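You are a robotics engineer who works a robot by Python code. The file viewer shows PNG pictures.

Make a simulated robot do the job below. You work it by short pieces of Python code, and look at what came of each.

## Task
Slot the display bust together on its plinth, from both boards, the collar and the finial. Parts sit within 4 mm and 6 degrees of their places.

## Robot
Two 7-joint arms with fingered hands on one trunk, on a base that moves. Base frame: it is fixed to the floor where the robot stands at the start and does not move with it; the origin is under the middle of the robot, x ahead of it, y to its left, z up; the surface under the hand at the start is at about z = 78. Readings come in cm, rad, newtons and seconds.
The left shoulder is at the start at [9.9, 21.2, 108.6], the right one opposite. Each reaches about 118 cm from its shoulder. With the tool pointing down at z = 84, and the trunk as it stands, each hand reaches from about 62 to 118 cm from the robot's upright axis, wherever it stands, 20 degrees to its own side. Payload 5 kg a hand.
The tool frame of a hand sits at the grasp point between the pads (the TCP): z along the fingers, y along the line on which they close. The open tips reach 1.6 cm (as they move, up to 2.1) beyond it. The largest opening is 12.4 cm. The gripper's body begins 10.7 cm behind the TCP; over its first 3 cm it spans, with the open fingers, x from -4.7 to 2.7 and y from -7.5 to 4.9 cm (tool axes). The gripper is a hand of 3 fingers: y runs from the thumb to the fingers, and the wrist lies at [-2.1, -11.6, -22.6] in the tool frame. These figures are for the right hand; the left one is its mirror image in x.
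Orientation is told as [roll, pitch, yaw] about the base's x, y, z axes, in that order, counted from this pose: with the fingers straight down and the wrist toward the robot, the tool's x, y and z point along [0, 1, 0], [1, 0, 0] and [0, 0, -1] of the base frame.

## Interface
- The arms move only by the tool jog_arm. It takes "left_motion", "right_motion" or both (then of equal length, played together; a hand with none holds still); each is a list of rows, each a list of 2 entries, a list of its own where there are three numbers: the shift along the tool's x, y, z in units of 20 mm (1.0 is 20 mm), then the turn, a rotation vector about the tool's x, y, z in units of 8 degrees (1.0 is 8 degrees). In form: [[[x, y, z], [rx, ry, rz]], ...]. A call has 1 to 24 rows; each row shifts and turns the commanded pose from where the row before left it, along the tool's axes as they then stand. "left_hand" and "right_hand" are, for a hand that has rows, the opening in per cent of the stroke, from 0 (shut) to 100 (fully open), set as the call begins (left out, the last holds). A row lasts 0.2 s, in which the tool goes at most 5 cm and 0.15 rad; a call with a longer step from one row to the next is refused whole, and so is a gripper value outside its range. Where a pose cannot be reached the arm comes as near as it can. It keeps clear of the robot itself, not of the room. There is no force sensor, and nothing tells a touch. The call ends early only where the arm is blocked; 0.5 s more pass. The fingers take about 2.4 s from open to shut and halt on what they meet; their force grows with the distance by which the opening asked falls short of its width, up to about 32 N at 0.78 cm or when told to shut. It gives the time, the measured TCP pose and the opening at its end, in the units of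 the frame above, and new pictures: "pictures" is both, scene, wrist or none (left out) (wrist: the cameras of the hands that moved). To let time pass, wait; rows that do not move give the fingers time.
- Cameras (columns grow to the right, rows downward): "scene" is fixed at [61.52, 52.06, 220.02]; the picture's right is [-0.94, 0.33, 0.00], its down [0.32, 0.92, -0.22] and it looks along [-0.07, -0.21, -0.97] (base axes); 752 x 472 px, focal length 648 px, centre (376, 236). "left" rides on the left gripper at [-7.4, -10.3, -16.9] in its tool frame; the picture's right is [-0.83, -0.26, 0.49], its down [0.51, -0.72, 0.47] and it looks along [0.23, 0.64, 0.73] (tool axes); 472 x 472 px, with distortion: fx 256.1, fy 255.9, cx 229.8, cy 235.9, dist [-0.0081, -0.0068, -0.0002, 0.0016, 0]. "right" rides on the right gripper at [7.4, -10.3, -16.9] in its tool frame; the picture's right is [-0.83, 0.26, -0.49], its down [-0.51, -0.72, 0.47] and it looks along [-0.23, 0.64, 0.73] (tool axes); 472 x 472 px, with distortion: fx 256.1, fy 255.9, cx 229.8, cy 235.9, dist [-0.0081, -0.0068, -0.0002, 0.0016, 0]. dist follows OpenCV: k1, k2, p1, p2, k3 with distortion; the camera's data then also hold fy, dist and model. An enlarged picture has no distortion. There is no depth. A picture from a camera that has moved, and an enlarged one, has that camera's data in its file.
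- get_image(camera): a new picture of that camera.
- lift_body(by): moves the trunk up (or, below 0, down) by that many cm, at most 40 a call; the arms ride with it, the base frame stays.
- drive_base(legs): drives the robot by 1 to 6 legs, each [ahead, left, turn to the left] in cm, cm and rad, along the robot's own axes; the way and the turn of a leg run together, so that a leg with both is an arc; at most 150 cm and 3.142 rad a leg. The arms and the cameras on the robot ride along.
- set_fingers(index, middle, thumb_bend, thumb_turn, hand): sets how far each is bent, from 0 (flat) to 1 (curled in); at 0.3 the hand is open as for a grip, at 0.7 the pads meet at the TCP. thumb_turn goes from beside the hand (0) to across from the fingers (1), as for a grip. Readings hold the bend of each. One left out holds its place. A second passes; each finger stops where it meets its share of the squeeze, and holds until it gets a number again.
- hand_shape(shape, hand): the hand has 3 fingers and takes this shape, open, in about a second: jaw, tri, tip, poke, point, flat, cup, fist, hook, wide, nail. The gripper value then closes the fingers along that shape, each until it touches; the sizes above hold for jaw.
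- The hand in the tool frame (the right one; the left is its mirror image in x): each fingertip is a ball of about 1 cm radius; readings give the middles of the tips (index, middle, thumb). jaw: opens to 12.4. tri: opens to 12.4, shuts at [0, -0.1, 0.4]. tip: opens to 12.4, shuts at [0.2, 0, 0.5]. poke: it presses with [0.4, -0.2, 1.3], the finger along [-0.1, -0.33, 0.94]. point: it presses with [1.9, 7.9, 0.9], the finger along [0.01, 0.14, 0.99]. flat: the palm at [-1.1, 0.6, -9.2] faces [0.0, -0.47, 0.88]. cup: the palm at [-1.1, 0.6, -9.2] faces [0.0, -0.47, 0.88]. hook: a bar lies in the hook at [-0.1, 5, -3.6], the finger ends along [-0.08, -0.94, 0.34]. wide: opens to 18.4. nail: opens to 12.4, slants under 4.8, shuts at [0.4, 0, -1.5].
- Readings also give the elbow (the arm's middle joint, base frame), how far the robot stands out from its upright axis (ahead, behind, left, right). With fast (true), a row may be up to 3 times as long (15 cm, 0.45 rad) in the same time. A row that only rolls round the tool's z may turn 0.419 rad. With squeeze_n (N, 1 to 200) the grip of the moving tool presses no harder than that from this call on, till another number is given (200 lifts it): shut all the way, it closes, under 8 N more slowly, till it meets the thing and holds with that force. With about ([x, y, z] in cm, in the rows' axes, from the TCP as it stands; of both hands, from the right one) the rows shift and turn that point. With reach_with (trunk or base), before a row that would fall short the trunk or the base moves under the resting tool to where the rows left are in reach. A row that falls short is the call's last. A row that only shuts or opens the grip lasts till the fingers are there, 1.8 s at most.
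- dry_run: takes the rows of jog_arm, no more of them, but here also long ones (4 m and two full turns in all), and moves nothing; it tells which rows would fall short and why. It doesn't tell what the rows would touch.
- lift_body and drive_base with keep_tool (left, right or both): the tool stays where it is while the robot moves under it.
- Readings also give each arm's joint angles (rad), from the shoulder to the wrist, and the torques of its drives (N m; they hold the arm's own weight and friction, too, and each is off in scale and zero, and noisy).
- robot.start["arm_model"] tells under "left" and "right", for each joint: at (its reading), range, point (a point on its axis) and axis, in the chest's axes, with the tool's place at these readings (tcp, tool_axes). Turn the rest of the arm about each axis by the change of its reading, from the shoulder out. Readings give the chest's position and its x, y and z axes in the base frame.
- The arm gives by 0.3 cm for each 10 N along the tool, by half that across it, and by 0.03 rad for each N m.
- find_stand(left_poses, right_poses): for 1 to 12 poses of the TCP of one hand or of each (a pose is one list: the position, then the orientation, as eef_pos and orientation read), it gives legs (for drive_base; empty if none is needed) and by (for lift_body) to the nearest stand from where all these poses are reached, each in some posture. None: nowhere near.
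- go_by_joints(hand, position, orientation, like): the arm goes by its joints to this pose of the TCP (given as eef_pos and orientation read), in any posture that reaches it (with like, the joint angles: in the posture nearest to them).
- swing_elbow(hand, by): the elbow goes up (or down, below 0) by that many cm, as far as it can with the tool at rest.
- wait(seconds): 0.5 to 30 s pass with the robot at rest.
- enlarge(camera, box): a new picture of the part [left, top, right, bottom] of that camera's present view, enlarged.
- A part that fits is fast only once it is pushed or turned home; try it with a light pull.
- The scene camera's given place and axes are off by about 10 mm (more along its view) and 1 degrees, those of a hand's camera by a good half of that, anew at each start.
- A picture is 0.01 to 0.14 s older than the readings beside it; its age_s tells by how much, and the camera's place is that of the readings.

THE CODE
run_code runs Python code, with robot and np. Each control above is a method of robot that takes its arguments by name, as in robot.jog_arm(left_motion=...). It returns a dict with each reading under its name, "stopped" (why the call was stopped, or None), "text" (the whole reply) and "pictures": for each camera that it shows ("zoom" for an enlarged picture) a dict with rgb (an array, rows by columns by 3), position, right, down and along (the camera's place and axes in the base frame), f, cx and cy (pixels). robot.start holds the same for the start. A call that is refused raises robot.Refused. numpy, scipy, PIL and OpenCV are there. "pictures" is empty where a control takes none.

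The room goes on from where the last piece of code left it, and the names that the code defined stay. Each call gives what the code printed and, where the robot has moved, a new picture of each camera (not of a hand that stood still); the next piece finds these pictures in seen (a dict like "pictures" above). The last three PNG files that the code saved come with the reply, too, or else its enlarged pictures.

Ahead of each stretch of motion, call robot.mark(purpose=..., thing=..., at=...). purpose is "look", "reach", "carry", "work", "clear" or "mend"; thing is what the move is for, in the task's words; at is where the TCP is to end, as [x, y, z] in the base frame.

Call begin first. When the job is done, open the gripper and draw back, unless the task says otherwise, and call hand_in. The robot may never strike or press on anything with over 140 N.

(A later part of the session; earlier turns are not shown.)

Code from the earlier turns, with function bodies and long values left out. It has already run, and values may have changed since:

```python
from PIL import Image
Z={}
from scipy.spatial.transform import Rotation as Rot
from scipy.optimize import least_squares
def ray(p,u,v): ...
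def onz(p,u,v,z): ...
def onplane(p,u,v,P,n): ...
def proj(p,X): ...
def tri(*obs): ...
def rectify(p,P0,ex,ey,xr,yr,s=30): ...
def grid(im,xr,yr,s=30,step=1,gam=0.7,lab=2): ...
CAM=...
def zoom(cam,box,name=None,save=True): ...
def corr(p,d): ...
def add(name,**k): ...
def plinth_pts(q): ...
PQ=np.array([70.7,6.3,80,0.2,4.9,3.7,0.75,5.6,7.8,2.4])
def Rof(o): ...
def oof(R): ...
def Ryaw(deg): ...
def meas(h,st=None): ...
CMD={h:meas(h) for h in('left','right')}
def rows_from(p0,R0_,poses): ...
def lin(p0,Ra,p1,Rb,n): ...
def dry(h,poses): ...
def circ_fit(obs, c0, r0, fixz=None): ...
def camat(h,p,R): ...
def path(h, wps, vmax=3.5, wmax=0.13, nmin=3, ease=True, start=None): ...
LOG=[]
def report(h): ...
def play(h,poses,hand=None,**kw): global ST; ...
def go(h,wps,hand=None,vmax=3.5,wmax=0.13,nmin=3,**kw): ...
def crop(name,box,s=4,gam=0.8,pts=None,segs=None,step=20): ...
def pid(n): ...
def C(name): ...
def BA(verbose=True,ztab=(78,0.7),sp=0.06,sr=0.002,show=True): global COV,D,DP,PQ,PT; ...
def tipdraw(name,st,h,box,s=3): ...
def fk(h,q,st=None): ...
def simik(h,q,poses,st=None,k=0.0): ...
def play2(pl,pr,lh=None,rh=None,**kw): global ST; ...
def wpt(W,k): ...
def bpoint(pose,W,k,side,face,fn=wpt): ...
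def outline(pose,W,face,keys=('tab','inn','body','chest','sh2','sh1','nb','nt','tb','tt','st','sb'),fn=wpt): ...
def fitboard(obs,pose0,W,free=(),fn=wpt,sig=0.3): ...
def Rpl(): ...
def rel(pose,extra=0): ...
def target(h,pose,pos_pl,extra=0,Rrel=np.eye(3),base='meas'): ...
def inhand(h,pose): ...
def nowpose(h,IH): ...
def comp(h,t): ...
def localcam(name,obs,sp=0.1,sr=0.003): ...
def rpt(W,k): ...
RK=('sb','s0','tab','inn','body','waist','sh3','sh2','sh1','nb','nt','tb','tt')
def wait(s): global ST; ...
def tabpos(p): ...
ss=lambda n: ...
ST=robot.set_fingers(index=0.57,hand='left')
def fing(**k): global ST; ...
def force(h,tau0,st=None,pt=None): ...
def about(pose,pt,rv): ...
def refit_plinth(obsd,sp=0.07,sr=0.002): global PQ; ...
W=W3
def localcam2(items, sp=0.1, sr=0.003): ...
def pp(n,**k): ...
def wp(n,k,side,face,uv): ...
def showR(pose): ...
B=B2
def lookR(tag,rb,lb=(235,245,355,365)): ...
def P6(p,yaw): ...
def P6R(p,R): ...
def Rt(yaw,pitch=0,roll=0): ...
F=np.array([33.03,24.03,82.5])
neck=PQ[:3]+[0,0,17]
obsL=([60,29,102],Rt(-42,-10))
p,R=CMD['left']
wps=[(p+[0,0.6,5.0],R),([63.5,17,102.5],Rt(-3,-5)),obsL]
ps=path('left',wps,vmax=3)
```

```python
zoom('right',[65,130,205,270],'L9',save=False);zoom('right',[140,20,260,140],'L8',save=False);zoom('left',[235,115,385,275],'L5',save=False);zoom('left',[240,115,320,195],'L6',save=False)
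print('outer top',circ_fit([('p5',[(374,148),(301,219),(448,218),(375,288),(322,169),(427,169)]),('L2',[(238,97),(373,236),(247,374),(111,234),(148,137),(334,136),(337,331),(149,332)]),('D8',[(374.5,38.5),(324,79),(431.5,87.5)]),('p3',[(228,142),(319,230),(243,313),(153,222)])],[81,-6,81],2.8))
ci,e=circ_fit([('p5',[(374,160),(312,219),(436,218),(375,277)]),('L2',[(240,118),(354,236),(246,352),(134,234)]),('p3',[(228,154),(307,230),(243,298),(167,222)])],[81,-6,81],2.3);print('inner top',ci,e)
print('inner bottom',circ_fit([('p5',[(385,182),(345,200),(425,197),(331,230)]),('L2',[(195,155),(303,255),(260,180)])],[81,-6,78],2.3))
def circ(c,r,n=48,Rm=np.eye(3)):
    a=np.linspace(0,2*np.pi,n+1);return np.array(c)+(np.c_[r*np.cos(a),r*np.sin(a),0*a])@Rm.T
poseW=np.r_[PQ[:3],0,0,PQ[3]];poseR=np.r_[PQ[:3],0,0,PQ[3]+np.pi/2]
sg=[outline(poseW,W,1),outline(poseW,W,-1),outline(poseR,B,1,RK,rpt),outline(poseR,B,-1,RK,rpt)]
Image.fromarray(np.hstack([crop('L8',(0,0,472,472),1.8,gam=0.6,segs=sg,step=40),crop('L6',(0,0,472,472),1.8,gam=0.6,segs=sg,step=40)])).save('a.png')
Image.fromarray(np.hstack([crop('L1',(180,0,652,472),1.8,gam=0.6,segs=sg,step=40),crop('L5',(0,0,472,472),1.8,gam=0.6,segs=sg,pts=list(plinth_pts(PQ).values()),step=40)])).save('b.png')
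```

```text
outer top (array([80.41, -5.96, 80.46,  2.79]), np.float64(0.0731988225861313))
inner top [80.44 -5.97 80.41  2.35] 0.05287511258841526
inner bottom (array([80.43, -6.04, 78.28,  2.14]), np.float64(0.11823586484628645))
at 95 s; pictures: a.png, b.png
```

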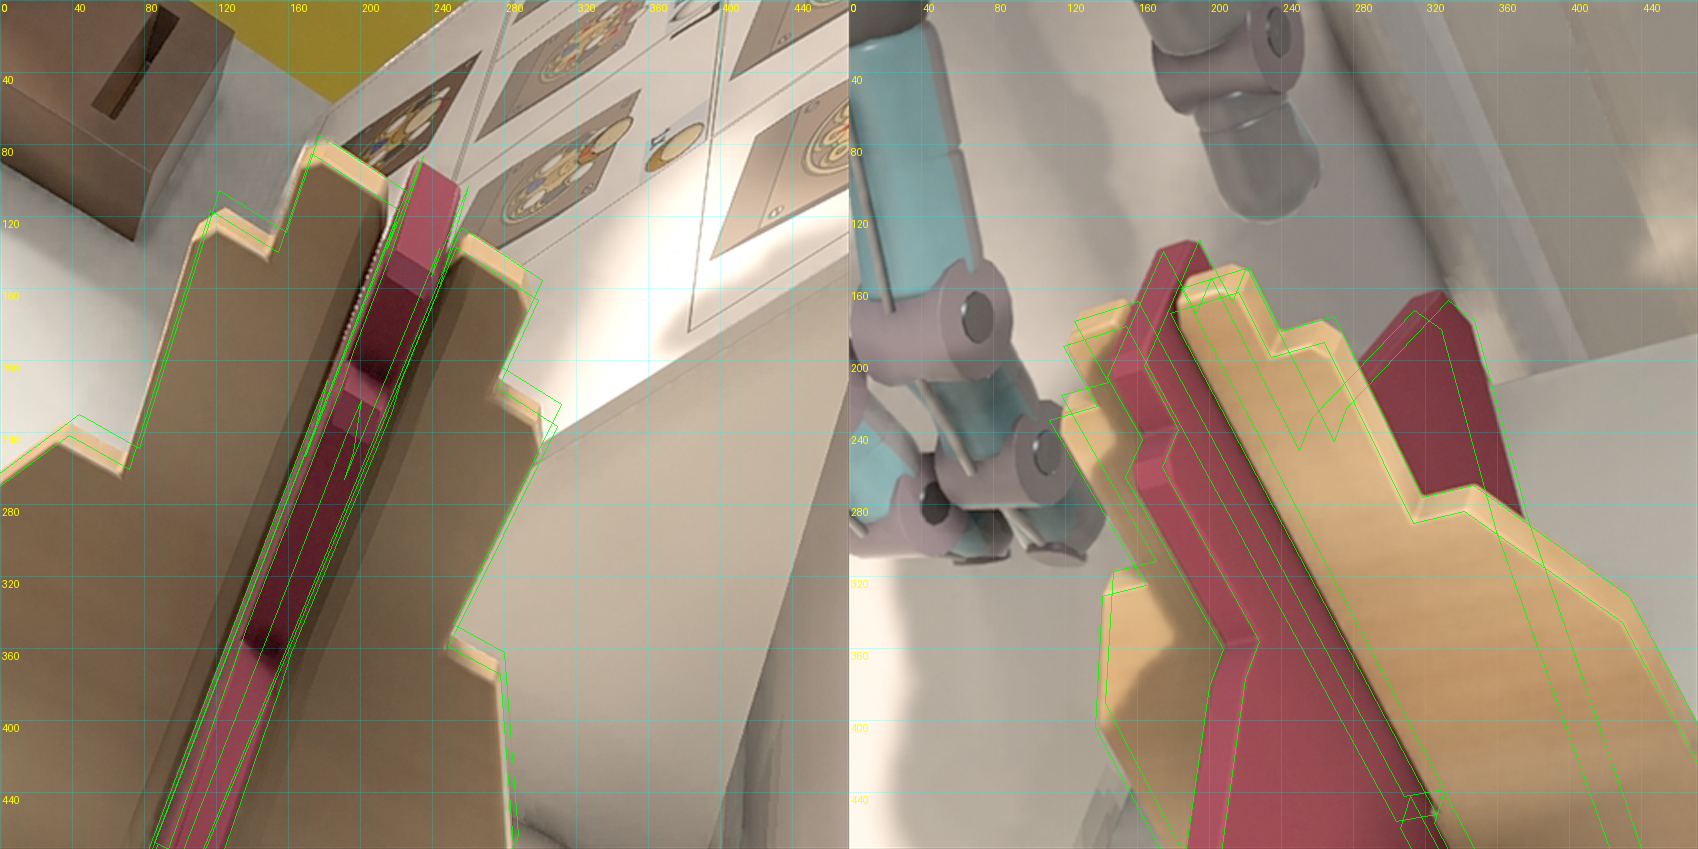

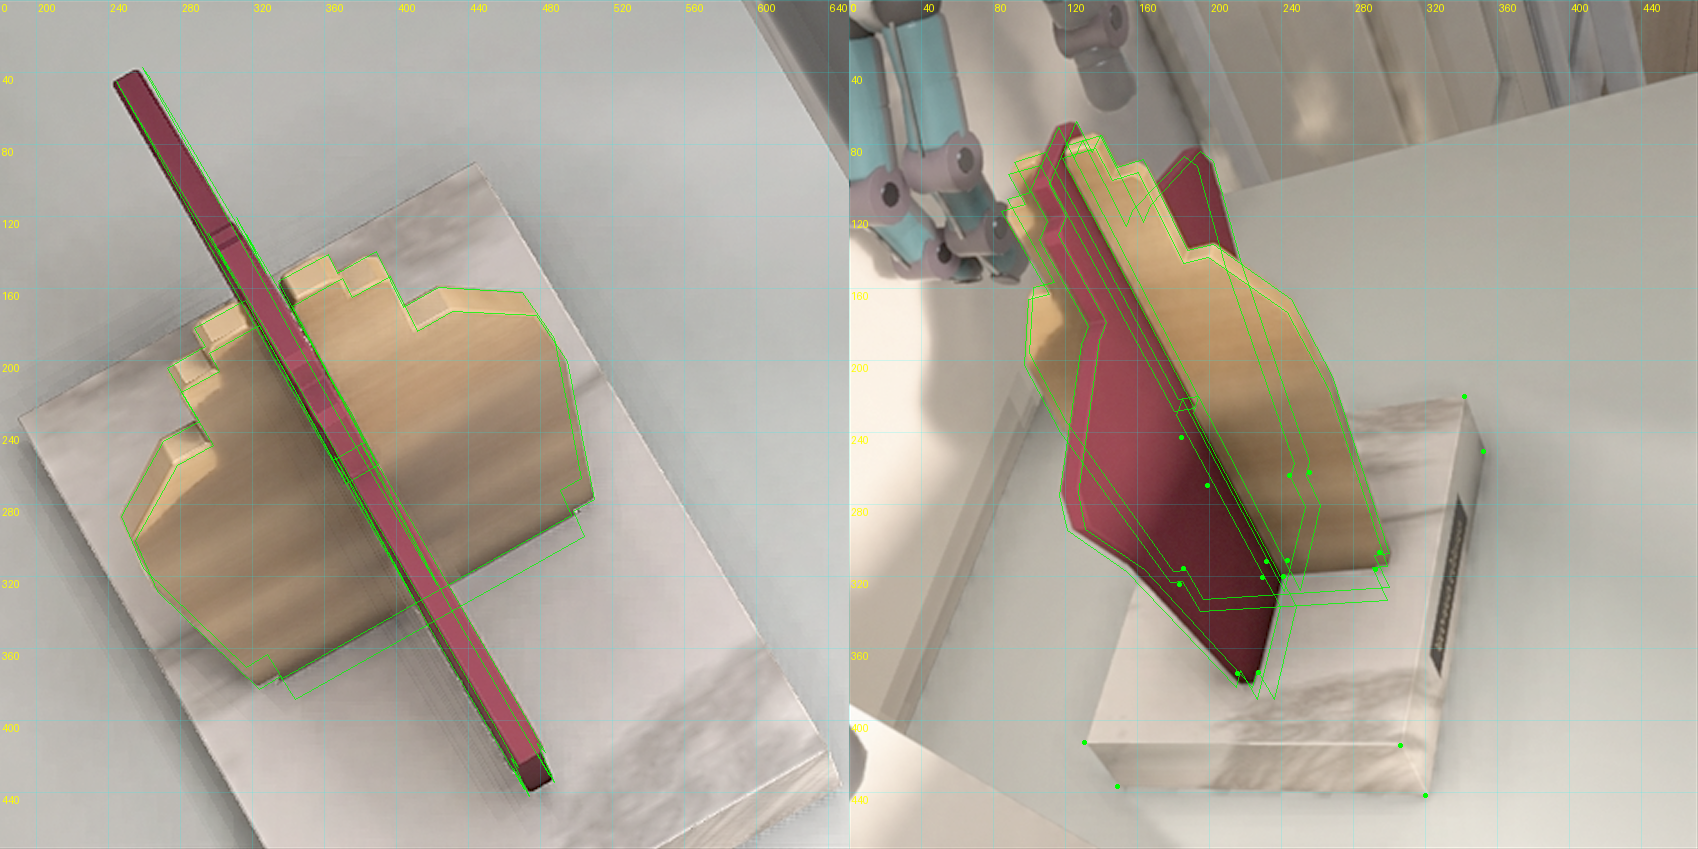

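```python
print('desk legs',onz(C('l2'),385,73,0),onz(C('l2'),343,55,0))
col=np.array([80.42,-5.97,0]);Rc_=Ryaw(88)
gC=col+Rc_[:,0]*0.3+[0,0,79.8]
top=PQ[:3]+[0,0,18.35]
ps=path('right',[(gC,Rc_)],vmax=2.2)
o=simik('right',ST['right_joint angles'],ps);print(o[-1][1][3],o[-1][0])
wps=[(gC,Rc_),(gC+[0,0,15],Rc_),(top+[4,-4,6],Rc_),(top+[0,0,4],Rc_),(top+[0,0,-2.5],Rc_),(top+[0,0,6],Rc_),([52,14,102],Ryaw(98)),([33,24,92],Ryaw(108)),([33,24,80],Ryaw(108)),([33,24,92],Ryaw(108)),([52,14,104],Ryaw(98)),(top+[0,0,4],Rc_),(top+[0,0,0],Rc_)]
print(dry('right',wps))
ps=[];cur=CMD['right']
for w in wps: ps+=lin(*cur,np.array(w[0],float),w[1],4);cur=(np.array(w[0],float),w[1])
for (q,P),(pp_,_) in list(zip(simik('right',ST['right_joint angles'],ps),ps))[3::4]: print(pp_,'elbow',P[3],'wrist',P[5],q)
```

```text
desk legs [  -8.41 -151.24    0.  ] [   1.25 -196.41   -0.  ]
[ 48.34 -44.28  91.  ] [ 1.73  0.56 -0.95  1.5   1.58 -1.4  -0.76]
every row is in reach
right fingertips at the last pose, as now bent (base frame): [[68.8, 11.2, 98.7], [71.3, 11.1, 98.7], [69.4, 1.0, 98.8]]
[80.12 -5.96 79.8 ] elbow [ 48.34 -44.28  90.99] wrist [ 81.84 -17.6  102.35] [ 1.73  0.56 -0.95  1.5   1.58 -1.4  -0.76]
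[80.12 -5.96 94.8 ] elbow [ 51.33 -43.38  98.18] wrist [ 81.84 -17.6  117.35] [ 1.91  0.54 -0.9   1.49  1.67 -1.54 -0.65]
[ 73.48   2.19 105.23] elbow [ 54.01 -39.6  103.16] wrist [ 75.2   -9.46 127.78] [ 2.04  0.45 -0.89  1.61  1.7  -1.59 -0.39]
[ 69.48   6.19 103.23] elbow [ 54.23 -38.6  101.75] wrist [ 71.2   -5.46 125.78] [ 2.01  0.43 -0.92  1.72  1.66 -1.54 -0.28]
[69.48  6.19 96.73] elbow [ 53.01 -39.76  97.92] wrist [ 71.2   -5.46 119.28] [ 1.92  0.46 -0.95  1.76  1.6  -1.48 -0.31]
[ 69.48   6.19 105.23] elbow [ 54.55 -38.19 102.98] wrist [ 71.2   -5.46 127.78] [ 2.03  0.42 -0.91  1.7   1.67 -1.56 -0.28]
[ 52.  14. 102.] elbow [ 55.46 -34.39 100.51] wrist [ 55.72   2.83 124.55] [ 1.99  0.34 -0.96  2.04  1.66 -1.5  -0.04]
[33. 24. 92.] elbow [ 56.2  -22.28  95.49] wrist [ 38.61  13.65 114.55] [ 1.91  0.09 -1.2   2.27  1.41 -1.39  0.21]
[33. 24. 80.] elbow [ 53.22 -25.57  87.98] wrist [ 38.61  13.65 102.55] [ 1.75  0.16 -1.38  2.27  1.2  -1.29  0.12]
[33. 24. 92.] elbow [ 56.19 -22.25  95.43] wrist [ 38.61  13.65 114.55] [ 1.9   0.09 -1.2   2.27  1.41 -1.39  0.21]
[ 52.  14. 104.] elbow [ 55.79 -34.   101.92] wrist [ 55.72   2.83 126.55] [ 2.02  0.33 -0.94  2.03  1.69 -1.51 -0.03]
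[ 69.48   6.19 103.23] elbow [ 54.23 -38.61 101.76] wrist [ 71.2   -5.46 125.78] [ 2.01  0.43 -0.92  1.72  1.66 -1.54 -0.28]
[69.48  6.19 99.23] elbow [ 53.51 -39.35  99.38] wrist [ 71.2   -5.46 121.78] [ 1.95  0.45 -0.94  1.75  1.62 -1.5  -0.3 ]
at 95 s; pictures: scene
```

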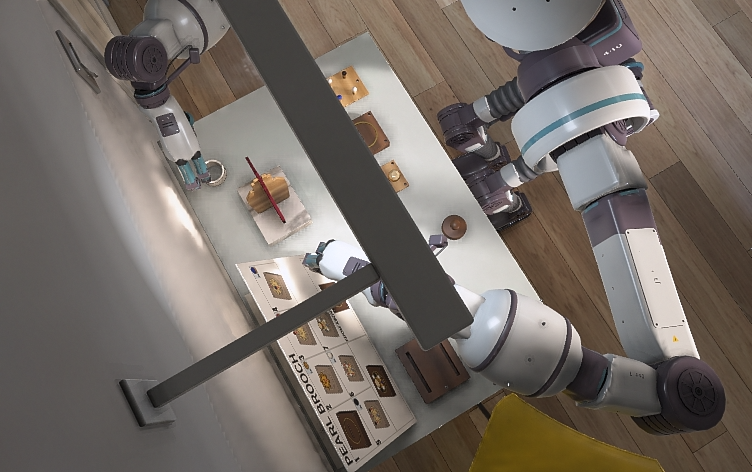

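```python
gC=col+Rc_[:,0]*0.3+[0,0,79.85]
robot.mark(purpose='reach',thing='collar',at=list(gC))
go('right',[(gC+[0,0,5],Rc_),(gC,Rc_)],vmax=2.0)
print(ST['right_fingertips'],ST['right_elbow'])
zoom('right',[150,225,290,365],'M1',save=False)
cc=np.array([80.42,-5.97,80.45])
crop('M1',(0,0,472,472),1.6,segs=[circ(cc,2.79),circ(cc,2.35)],step=40).save('a.png')
```

```text
right at [80.23 -5.75 81.83] rpy [-1.2  -2.98 87.72] | err [0.11 0.21 1.98] [ 2.93 -1.31 -0.31] gap 8.2 t 97.5
[[0.92, 5.06, 0.53], [-1.51, 4.8, 0.19], [0.0, -5.16, 0.36]] [47.81, -44.46, 91.07]
at 97 s; pictures: scene, right, left, a.png
```

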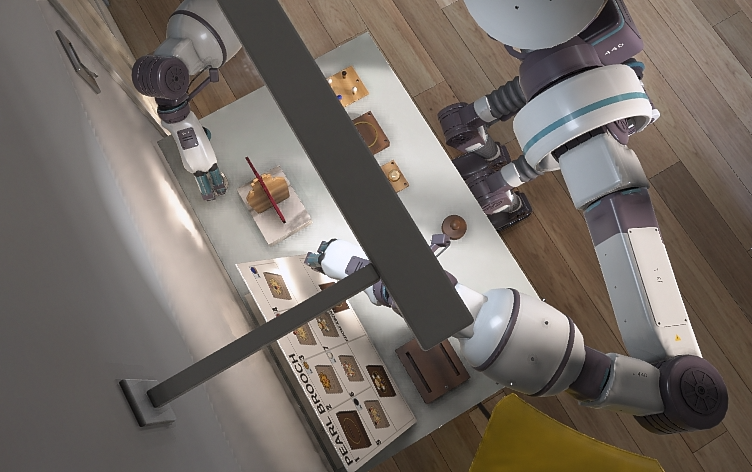

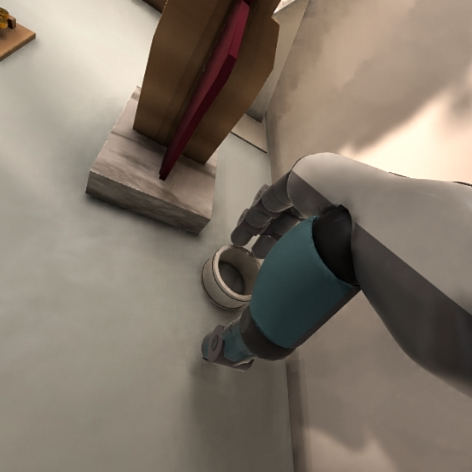

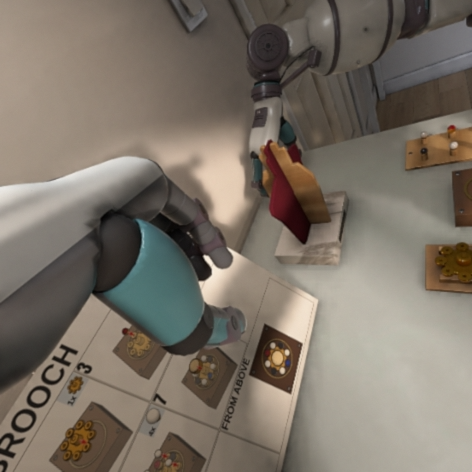

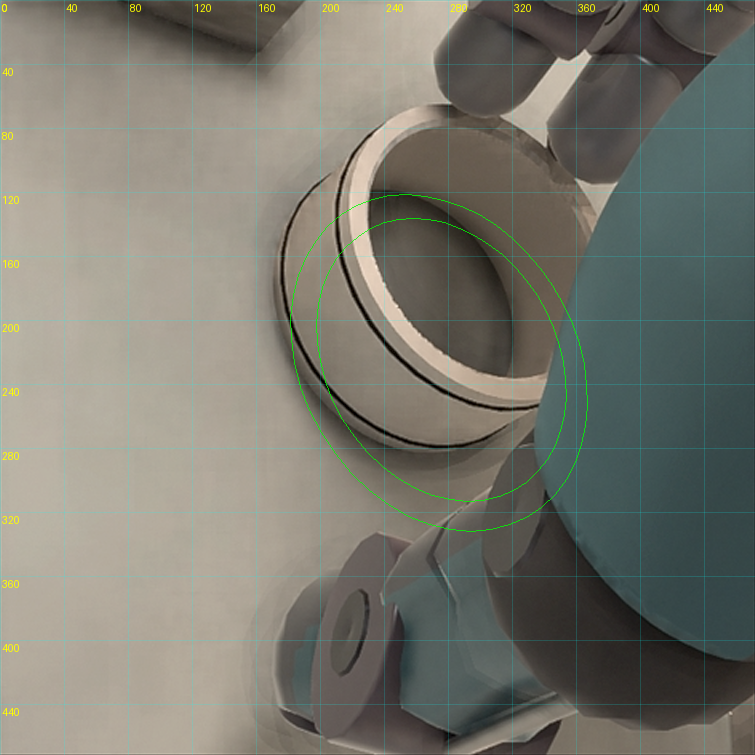

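```python
print(ST['text'])
Z['r5']=seen['right'];CAM['r5']='right'
zoom('right',[70,80,290,300],'M2',save=False);zoom('scene',[165,135,290,214],'M3');zoom('left',[225,130,305,210],'M4')
crop('M2',(0,0,472,472),1.8,segs=[circ(cc,2.79),circ(cc-[0,0,2.5],2.79)]+sg,pts=list(plinth_pts(PQ).values()),step=0).save('a.png')
```

```text
time_s: 97.5
left_eef_pos: [59.76, 29.03, 102.3]
left_orientation: [0.004, -0.183, -0.733]
left_finger_gap: 3.76
left_shape: jaw
left_bend: [0.58, 0.58, 0.58, 1.0]
left_fingertips: [[-0.76, 2.75, 0.49], [1.63, 2.81, 0.47], [0.0, -2.87, 0.28]]
left_joint angles: [-0.12, 1.669, 1.056, 2.238, 1.782, -0.935, 0.045]
left_joint torques: [13.27, 21.33, 17.03, -5.01, 0.32, 1.26, 0.42]
left_elbow: [16.38, 68.66, 112.92]
right_eef_pos: [80.23, -5.75, 81.83]
right_orientation: [-0.021, -0.052, 1.531]
right_finger_gap: 8.2
right_shape: jaw
right_bend: [0.44, 0.46, 0.43, 0.99]
right_fingertips: [[0.92, 5.06, 0.53], [-1.51, 4.8, 0.19], [0.0, -5.16, 0.36]]
right_joint angles: [1.723, 0.571, -0.922, 1.508, 1.604, -1.374, -0.775]
right_joint torques: [19.34, 6.57, -3.31, -2.24, -3.21, -3.03, -0.3]
right_elbow: [47.81, -44.46, 91.07]
right joints allow a turn about the tool's z of: [3.491, -2.269]
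trunk travel left (down, up): [-27.5, 28.8]
robot x, y, heading: [-0.01, -0.05, -0.003]
stands out: [87.2, 29.9, 76.8, 54.3]
chest position: [8.04, -0.0, 109.69]
chest axes: [[0.8088, 0.0, -0.588], [0.0001, 1.0, 0.0001], [0.588, -0.0002, 0.8088]]
at 97 s; pictures: M3.png, M4.png, a.png
```

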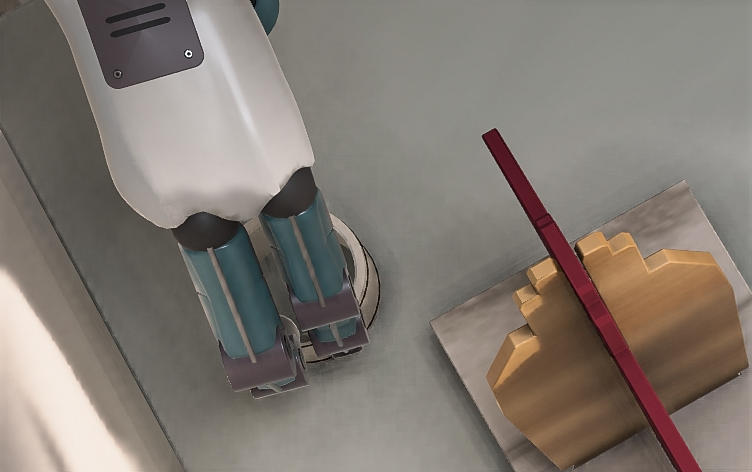

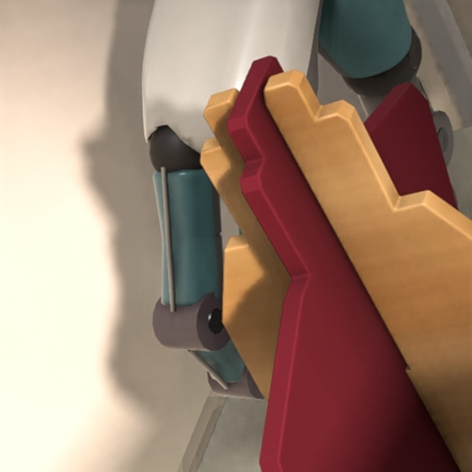

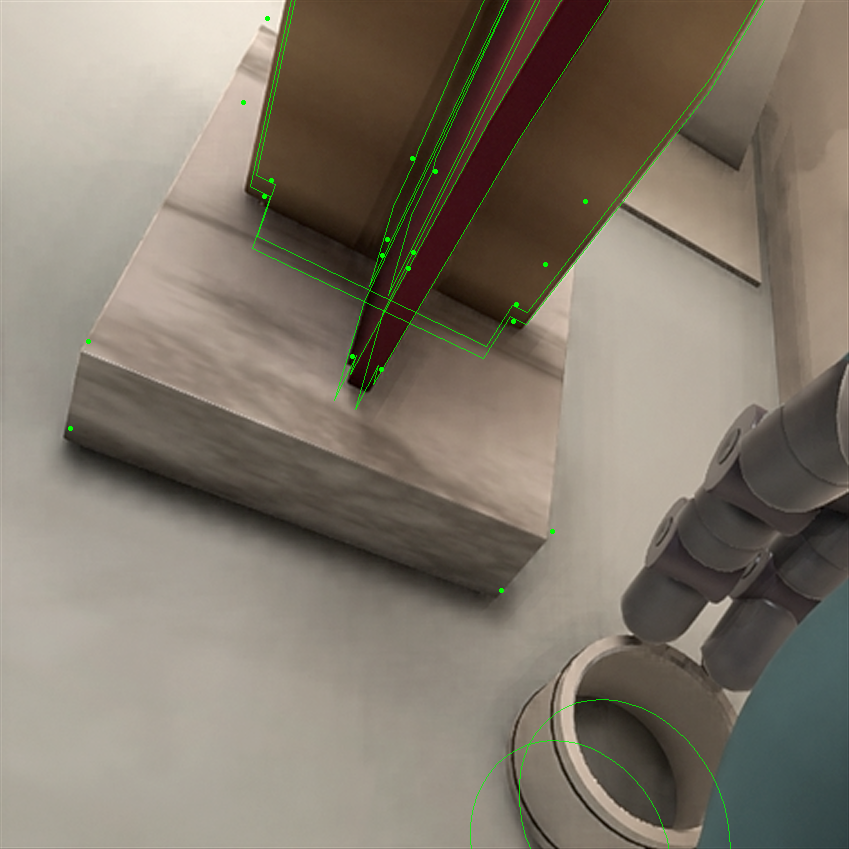

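```python
p,R=CMD['right']
robot.mark(purpose='mend',thing='collar',at=list(p+[0,0,4]))
play('right',[(p+[0,0,z],R) for z in (0.7,1.4,1.9,2.3,2.7,3.2,3.7,4.0)])
print(ST['right_fingertips'],ST['right_joint torques'])
zoom('right',[150,215,290,355],'N1',save=False);zoom('scene',[165,135,290,214],'N3')
crop('N1',(0,0,472,472),1.8,segs=[circ(cc,2.79),circ(cc,2.35)],step=40).save('a.png')
```

```text
right at [80.22 -6.03 83.77] rpy [ 0.06  0.   87.89] | err [ 0.1  -0.07 -0.08] [ 0.    0.06 -0.11] gap 8.41 t 99.4
[[0.81, 5.09, 0.56], [-1.54, 5.01, 0.49], [0.0, -5.16, 0.36]] [41.68, 1.97, 13.28, 3.0, 0.61, 0.66, 0.09]
at 99 s; pictures: scene, right, N3.png, a.png
```

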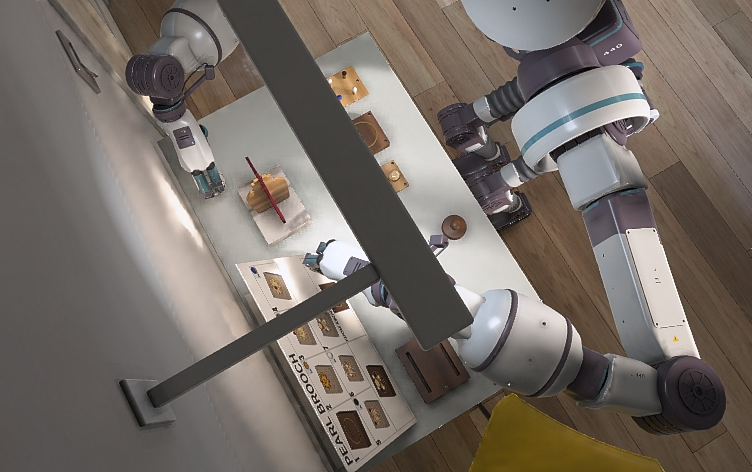

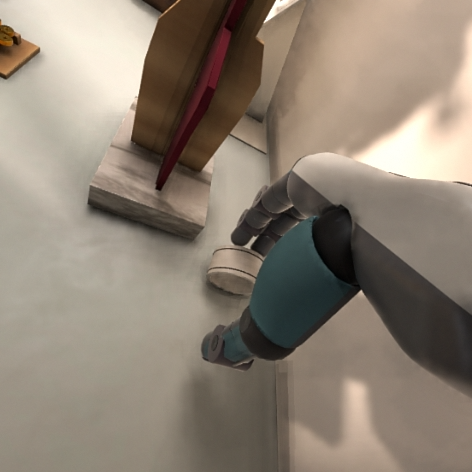

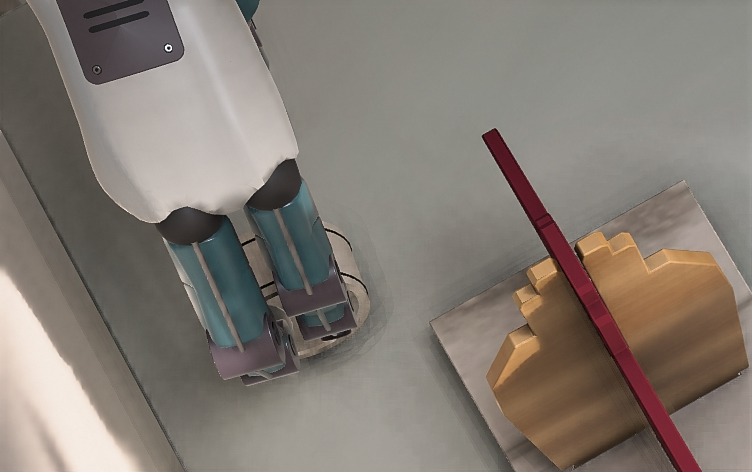

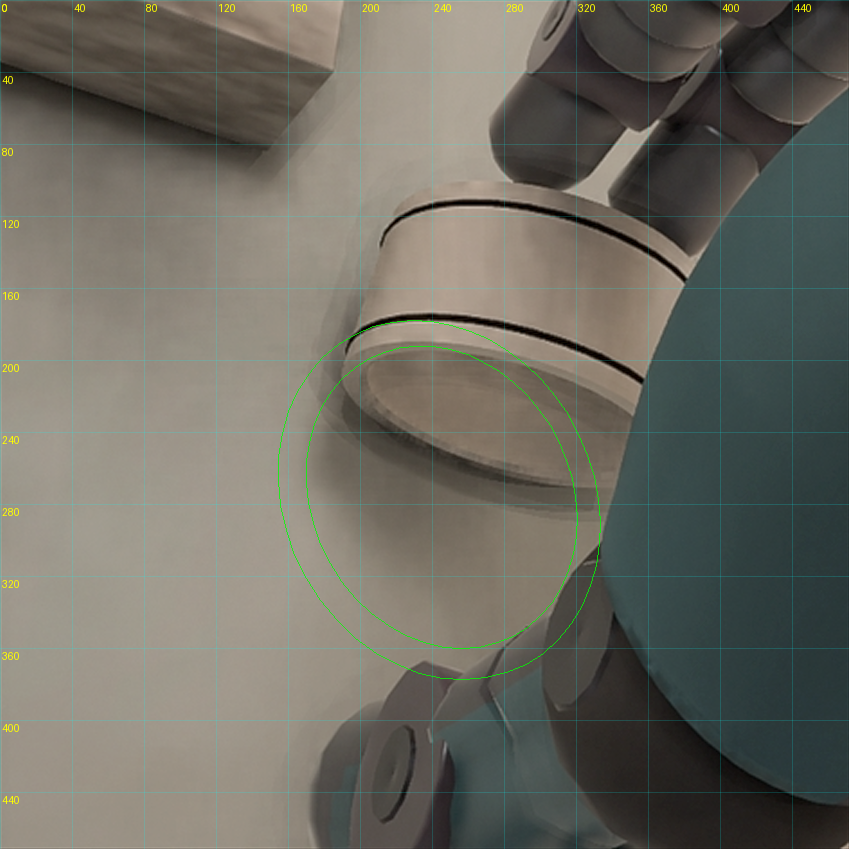

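```python
wait(1.0)
print(ST['right_fingertips'])
zoom('right',[170,200,310,340],'N1',save=False);zoom('scene',[165,135,290,214],'N3');zoom('left',[215,130,295,210],'N4')
crop('N1',(0,0,472,472),1.8,step=40).save('a.png')
```

```text
[[0.81, 5.09, 0.56], [-1.54, 5.01, 0.49], [0.0, -5.16, 0.36]]
at 100 s; pictures: scene, N3.png, N4.png, a.png
```

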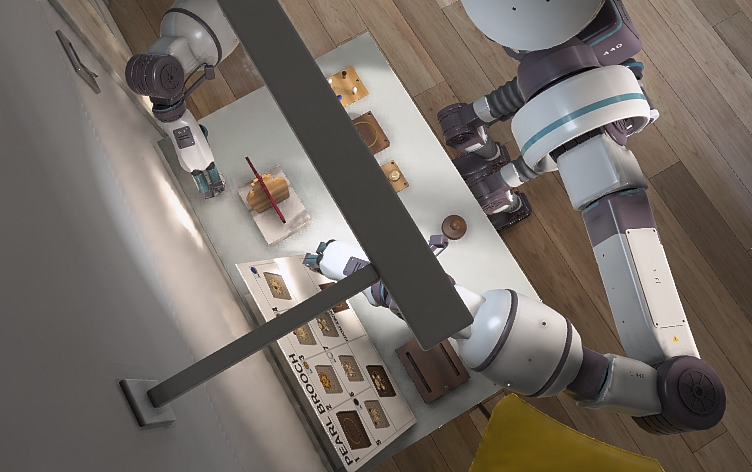

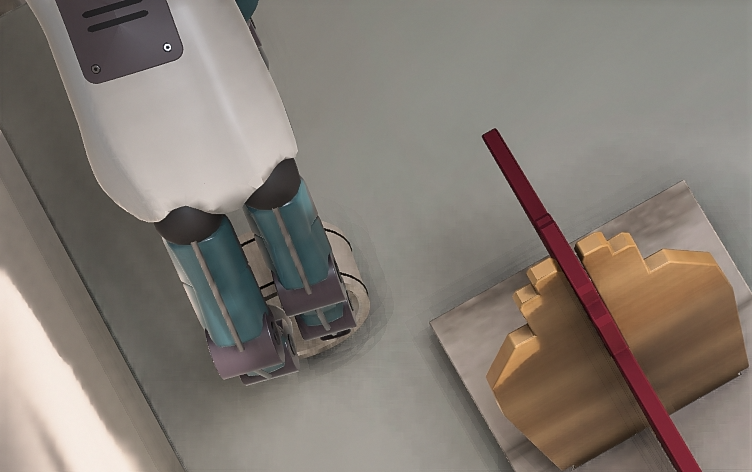

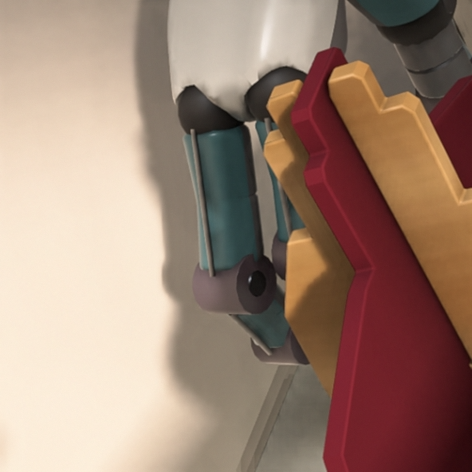

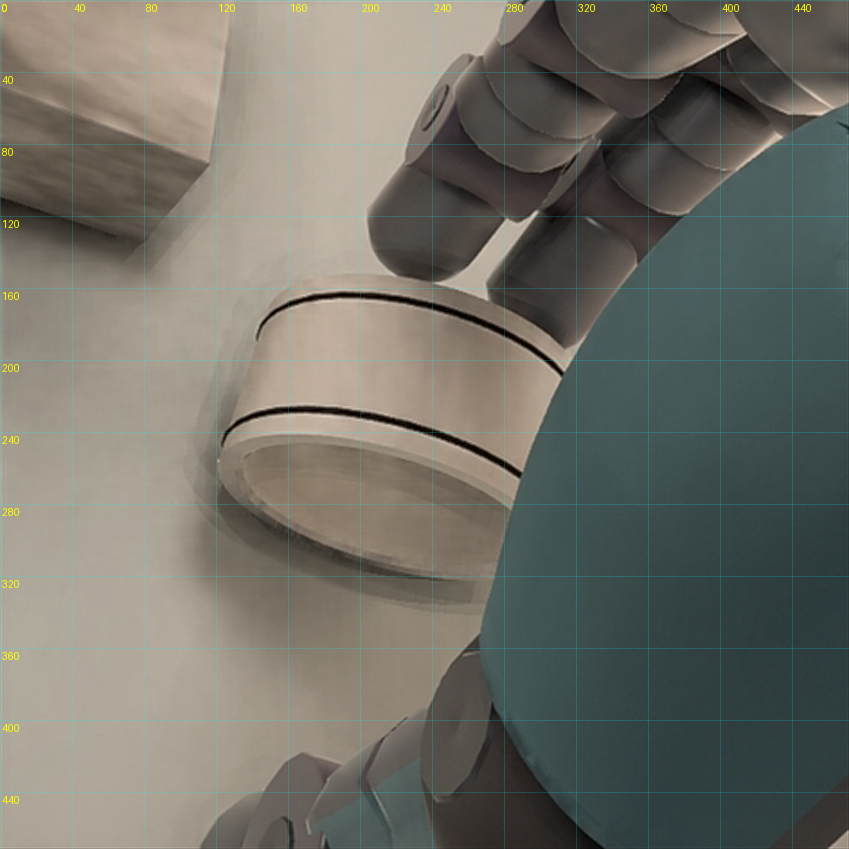

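```python
for n,L in (('upper',[(109,240),(150,345),(215,379),(130,160)]),('lower',[(81,260),(120,352),(190,394),(105,188)])):
    s=least_squares(lambda x:[np.linalg.norm(onz(C('L2'),u,v,x[0])[:2]-cc[:2])-2.82 for u,v in L],[79.]);print(n,s.x,s.fun)
def axisR(a): 
    a=a/np.linalg.norm(a);x=np.cross(a,[0.3,0.5,0.81]);x/=np.linalg.norm(x);return np.c_[x,np.cross(a,x),a]
def fitcyl(obs,c0,a0,prior=None):
    # obs: (picture, radius, height along the axis from the centre, [uv...])
    R0_=axisR(np.array(a0,float));cs={o[0]:C(o[0]) for o in obs}
    def unp(x): return x[:3],R0_@Rot.from_rotvec([x[3],x[4],0]).as_matrix()
    def res(x):
        c,Rm=unp(x);r=[]
        for n,rad,h,L in obs:
            uv=proj(cs[n],circ(c+Rm[:,2]*h,rad,180,Rm));A=uv[:-1];E=uv[1:]-uv[:-1]
            for q in L:
                t=np.clip(((q-A)*E).sum(1)/(E*E).sum(1),0,1);dv=q-(A+E*t[:,None]);i=np.argmin((dv*dv).sum(1))
                r.append((dv[i,0]*E[i,1]-dv[i,1]*E[i,0])/np.linalg.norm(E[i]))
        if prior: r+=list(x[3:]/prior)
        return np.array(r)
    s=least_squares(res,np.r_[c0,0,0],loss='soft_l1',f_scale=1.5,diff_step=None,x_scale=[1,1,1,.3,.3])
    c,Rm=unp(s.x);print('centre',c,'axis',Rm[:,2],'tilt',np.rad2deg(np.arccos(abs(Rm[2,2]))),'rms',np.sqrt(np.mean(s.fun**2)),'sd',np.sqrt(np.diag(np.linalg.inv(s.jac.T@s.jac)))*[1,1,1,57,57]);return c,Rm
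ob=[('N1',2.82,-0.92,[(124,246),(167,227),(233,237),(289,264)]),('N1',2.82,0.92,[(143,188),(194,164),(261,177),(312,207)]),('N1',2.35,-1.25,[(135,261),(167,245),(233,257),(283,282),(167,293),(222,311)]),
('N3',2.82,-0.92,[(330,231),(351,248),(246,243)]),('N3',2.82,0.92,[(342,274),(365,290),(369,308),(265,285)])]
cC,RC=fitcyl(ob,[80.4,-3.2,80.8],[0,1,0.1])
p,R=meas('right');print('tips in collar frame',[(RC.T@(p+R@np.array(t)-cC)).round(2) for t in ST['right_fingertips']],[(p+R@np.array(t)).round(2) for t in ST['right_fingertips']])
def cylsegs(c,Rm): return [circ(c+Rm[:,2]*h,r,48,Rm) for r,h in ((2.8,1.25),(2.8,-1.25),(2.35,1.25),(2.35,-1.25))]
Image.fromarray(np.hstack([crop('N1',(0,0,472,472),1.6,segs=cylsegs(cC,RC),step=0),crop('N3',(180,170,416,406),3.2,segs=cylsegs(cC,RC),step=0)])).save('a.png')
```

```text
upper [80.11] [-0.06  0.05  0.03 -0.06]
lower [78.45] [ 0.03 -0.02  0.03 -0.09]
centre [81.04 -3.01 80.44] axis [-0.05  0.99  0.14] tilt 81.83973383435755 rms 2.0699120980616055 sd [0.02 0.02 0.03 0.4  0.43]
tips in collar frame [array([-2.12, -1.76,  2.53]), array([ 0.01, -2.7 ,  2.26]), array([-2.83, -3.26, -7.62])] [array([79.59, -0.91, 83.18]), array([81.93, -1.08, 83.25]), array([ 80.02, -11.19,  83.38])]
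at 100 s; pictures: a.png
```

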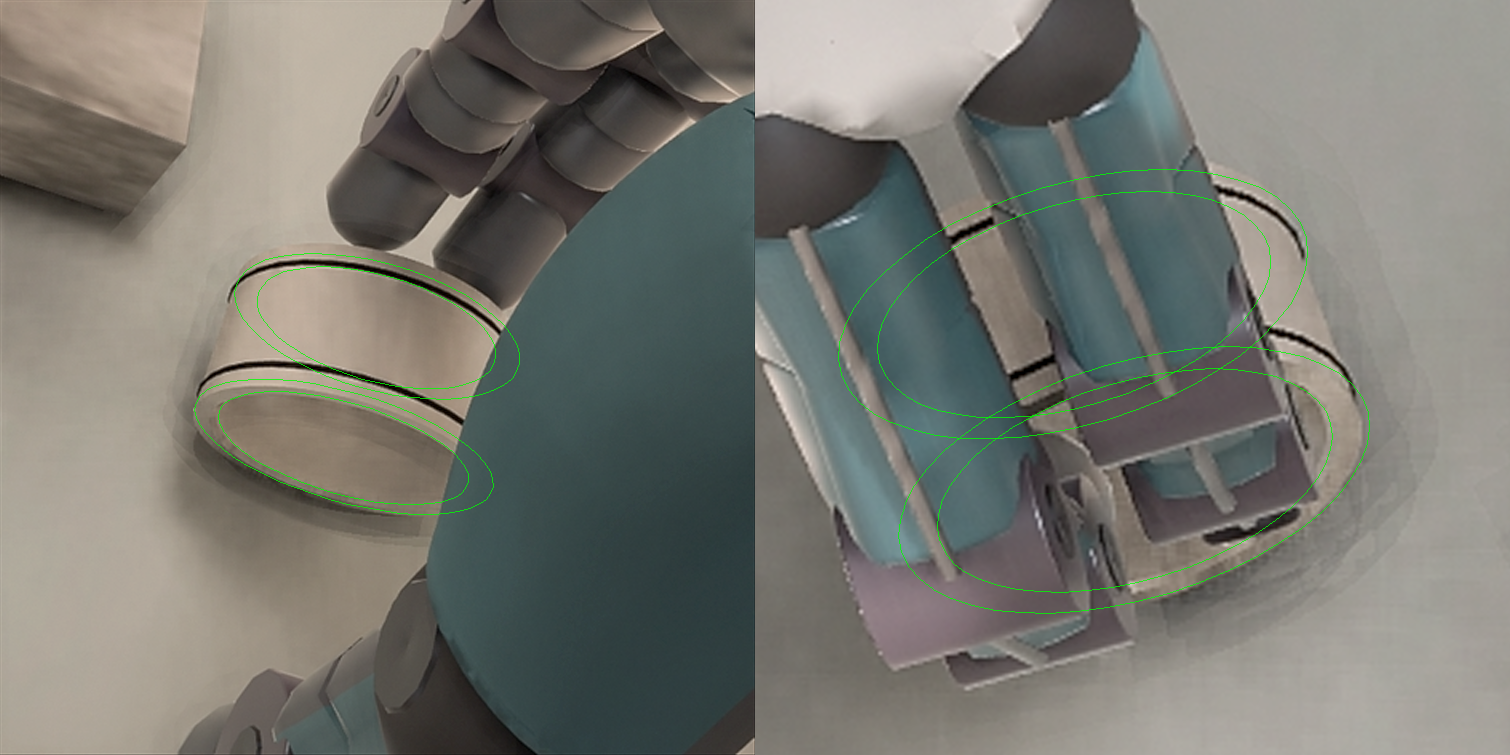

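```python
ob=[('M1',2.35,1.25,[(230,135),(245,98),(285,80),(245,185),(285,225),(325,237)]),('M1',2.82,0.84,[(211,135),(228,192),(275,240),(325,256)]),('M1',2.82,-0.80,[(176,165),(190,215),(235,265),(280,279)]),('M1',2.27,-1.25,[(250,119),(300,150),(321,205)])]
c1,R1=fitcyl(ob,[80.6,-4.5,79.8],[0,0.3,1])
st=[s for s in LOG if abs(s['time_s']-97.5)<0.05][0];p,R=meas('right',st)
for t in st['right_fingertips']:
    X=p+R@np.array(t);q=R1.T@(X-c1);print(X,'radial',np.hypot(*q[:2]).round(2),'axial',q[2].round(2))
print(rows_from(np.array([81.2,-5.9,91]),Rc_,path('right',[(gC+[0,0,5],Rc_),(gC,Rc_)],2.0,start=(np.array([81.2,-5.9,91]),Rc_))))
crop('M1',(0,0,472,472),1.6,segs=cylsegs(c1,R1),pts=[p+R@np.array(t) for t in st['right_fingertips']],step=0).save('a.png')
```

```text
centre [80.73 -3.69 79.18] axis [0.01 0.02 1.  ] tilt 1.1324120426166986 rms 2.6151425332866047 sd [0.07 0.09 0.14 0.49 0.53]
[79.52 -0.64 81.54] radial 3.26 axial 2.4
[81.93 -1.01 81.92] radial 2.89 axial 2.8
[ 80.03 -10.88  81.2 ] radial 7.25 axial 1.9
[[[0.08049619872654766, -0.007262713677962605, 0.4596230158730208], [0.0, 0.0, 0.0]], [[0.1317210524616351, -0.011884440563938206, 0.7521103896103938], [0.0, 0.0, 0.0]], [[0.14626977041986786, -0.013197088547120556, 0.8356903204173634], [0.0, 0.0, 0.0]], [[0.13276129553003954, -0.011978295773014439, 0.8375715805801605], [0.0, 0.0, 0.0]], [[0.045882189871324947, -0.0041396887458665, 0.8496708147118284], [0.0, 0.0, 0.0]], [[0.0014100302633018296, -0.00012721900215923522, 0.855864237944715], [0.0, 0.0, 0.0]], [[4.0288014173606385e-07, -3.634958150548949e-08, 0.6420453984382846], [0.0, 0.0, 0.0]], [[-1.5498489914778574e-17, -4.4381868270231085e-16, 0.3424242424242365], [0.0, 0.0, 0.0]]]
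at 100 s; pictures: a.png
```

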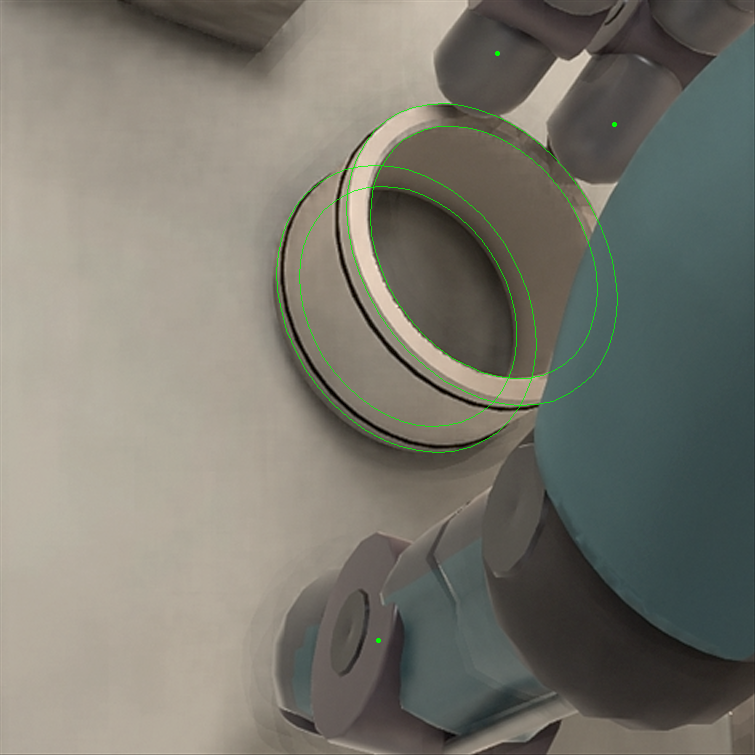

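```python
p,R=CMD['right'];d=np.array([0.3,-3.3,0.6])
robot.mark(purpose='mend',thing='collar',at=list(p+d))
play('right',[(p+d*s,R) for s in (0.05,0.13,0.24,0.36,0.48,0.6,0.72,0.83,0.93,1.0)])
wait(0.8)
print(ST['right_fingertips'])
zoom('right',[150,215,290,355],'O1',save=False);zoom('scene',[150,120,275,199],'O3')
crop('O1',(0,0,472,472),1.8,step=40).save('a.png')
```

```text
right at [80.5  -9.22 84.46] rpy [ 0.06  0.   87.89] | err [0.08 0.04 0.01] [ 0.    0.06 -0.11] gap 8.41 t 102.8
[[0.81, 5.09, 0.56], [-1.54, 5.01, 0.49], [0.0, -5.16, 0.36]]
at 104 s; pictures: scene, right, O3.png, a.png
```

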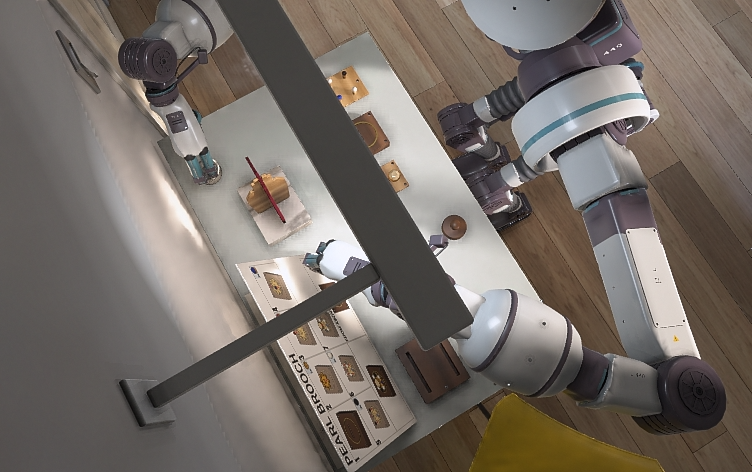

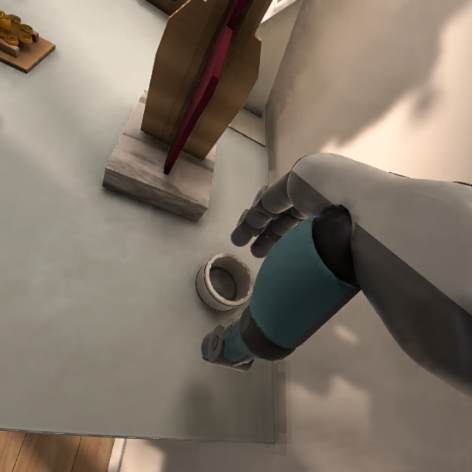

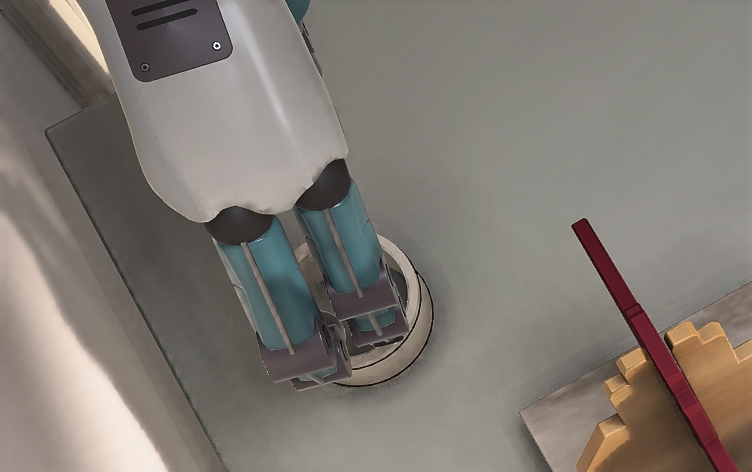

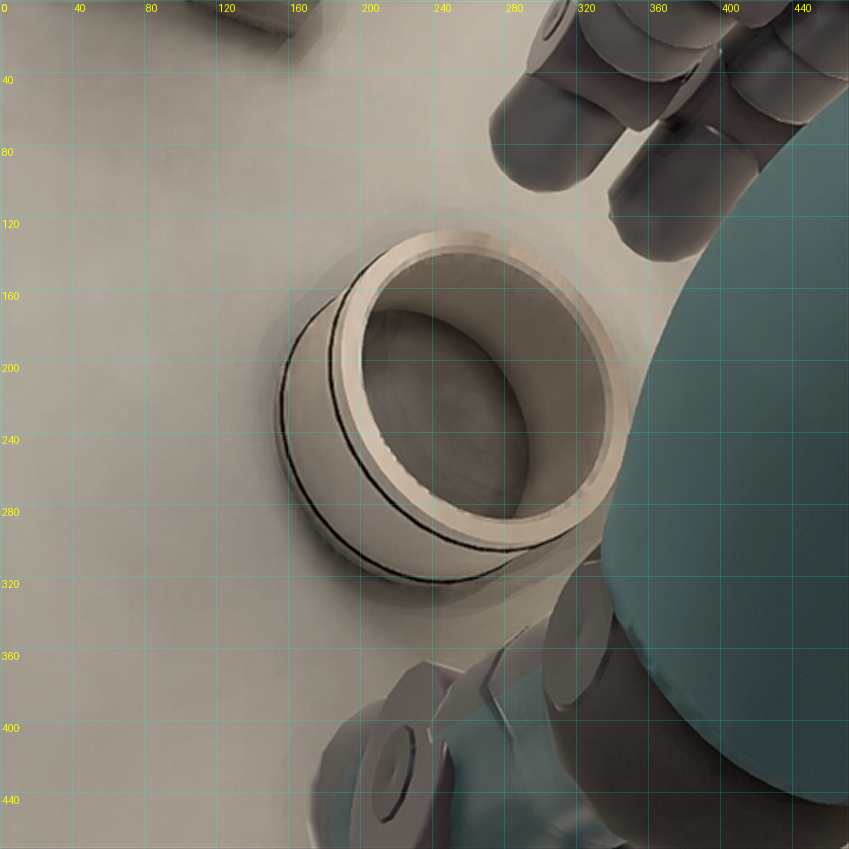

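```python
ob=[('O1',2.3,1.2,[(201,197),(255.5,140),(336,230.5),(283,288),(222,261),(311,169.5)]),('O1',2.82,0.85,[(183,200),(214,278),(278,306)]),('O1',2.82,-0.85,[(156.5,228),(186,297),(244.5,323)]),('O3',2.82,0.85,[(420,295),(385,358)]),('O3',2.82,-0.85,[(433,312),(400,373),(355,385)])]
cC,RC=fitcyl(ob,[81,-7,79.2],[0,0,1],prior=0.005)
gC=np.r_[cC[:2],0]+Rc_[:,0]*0.3+[0,0,79.85]
robot.mark(purpose='reach',thing='collar',at=list(gC))
go('right',[(gC+[0,0,3.6],Rc_),(gC+[0,0,2.6],Rc_)],hand=76,vmax=0.7)
print(ST['right_fingertips'])
zoom('right',[150,215,290,355],'O2',save=False)
crop('O2',(0,0,472,472),1.6,segs=cylsegs(cC,RC),step=0).save('a.png')
```

```text
centre [81.26 -6.74 79.13] axis [ 0. -0.  1.] tilt 0.10225491535449246 rms 1.8601922995196196 sd [0.03 0.02 0.04 0.28 0.28]
right at [80.99 -6.75 82.3 ] rpy [ 0.06  0.   87.89] | err [ 0.03 -0.02 -0.15] [ 0.    0.06 -0.11] gap 9.59 t 105.3
[[0.8, 5.65, 0.52], [-1.53, 5.65, 0.49], [-0.03, -5.77, 0.42]]
at 105 s; pictures: scene, right, a.png
```

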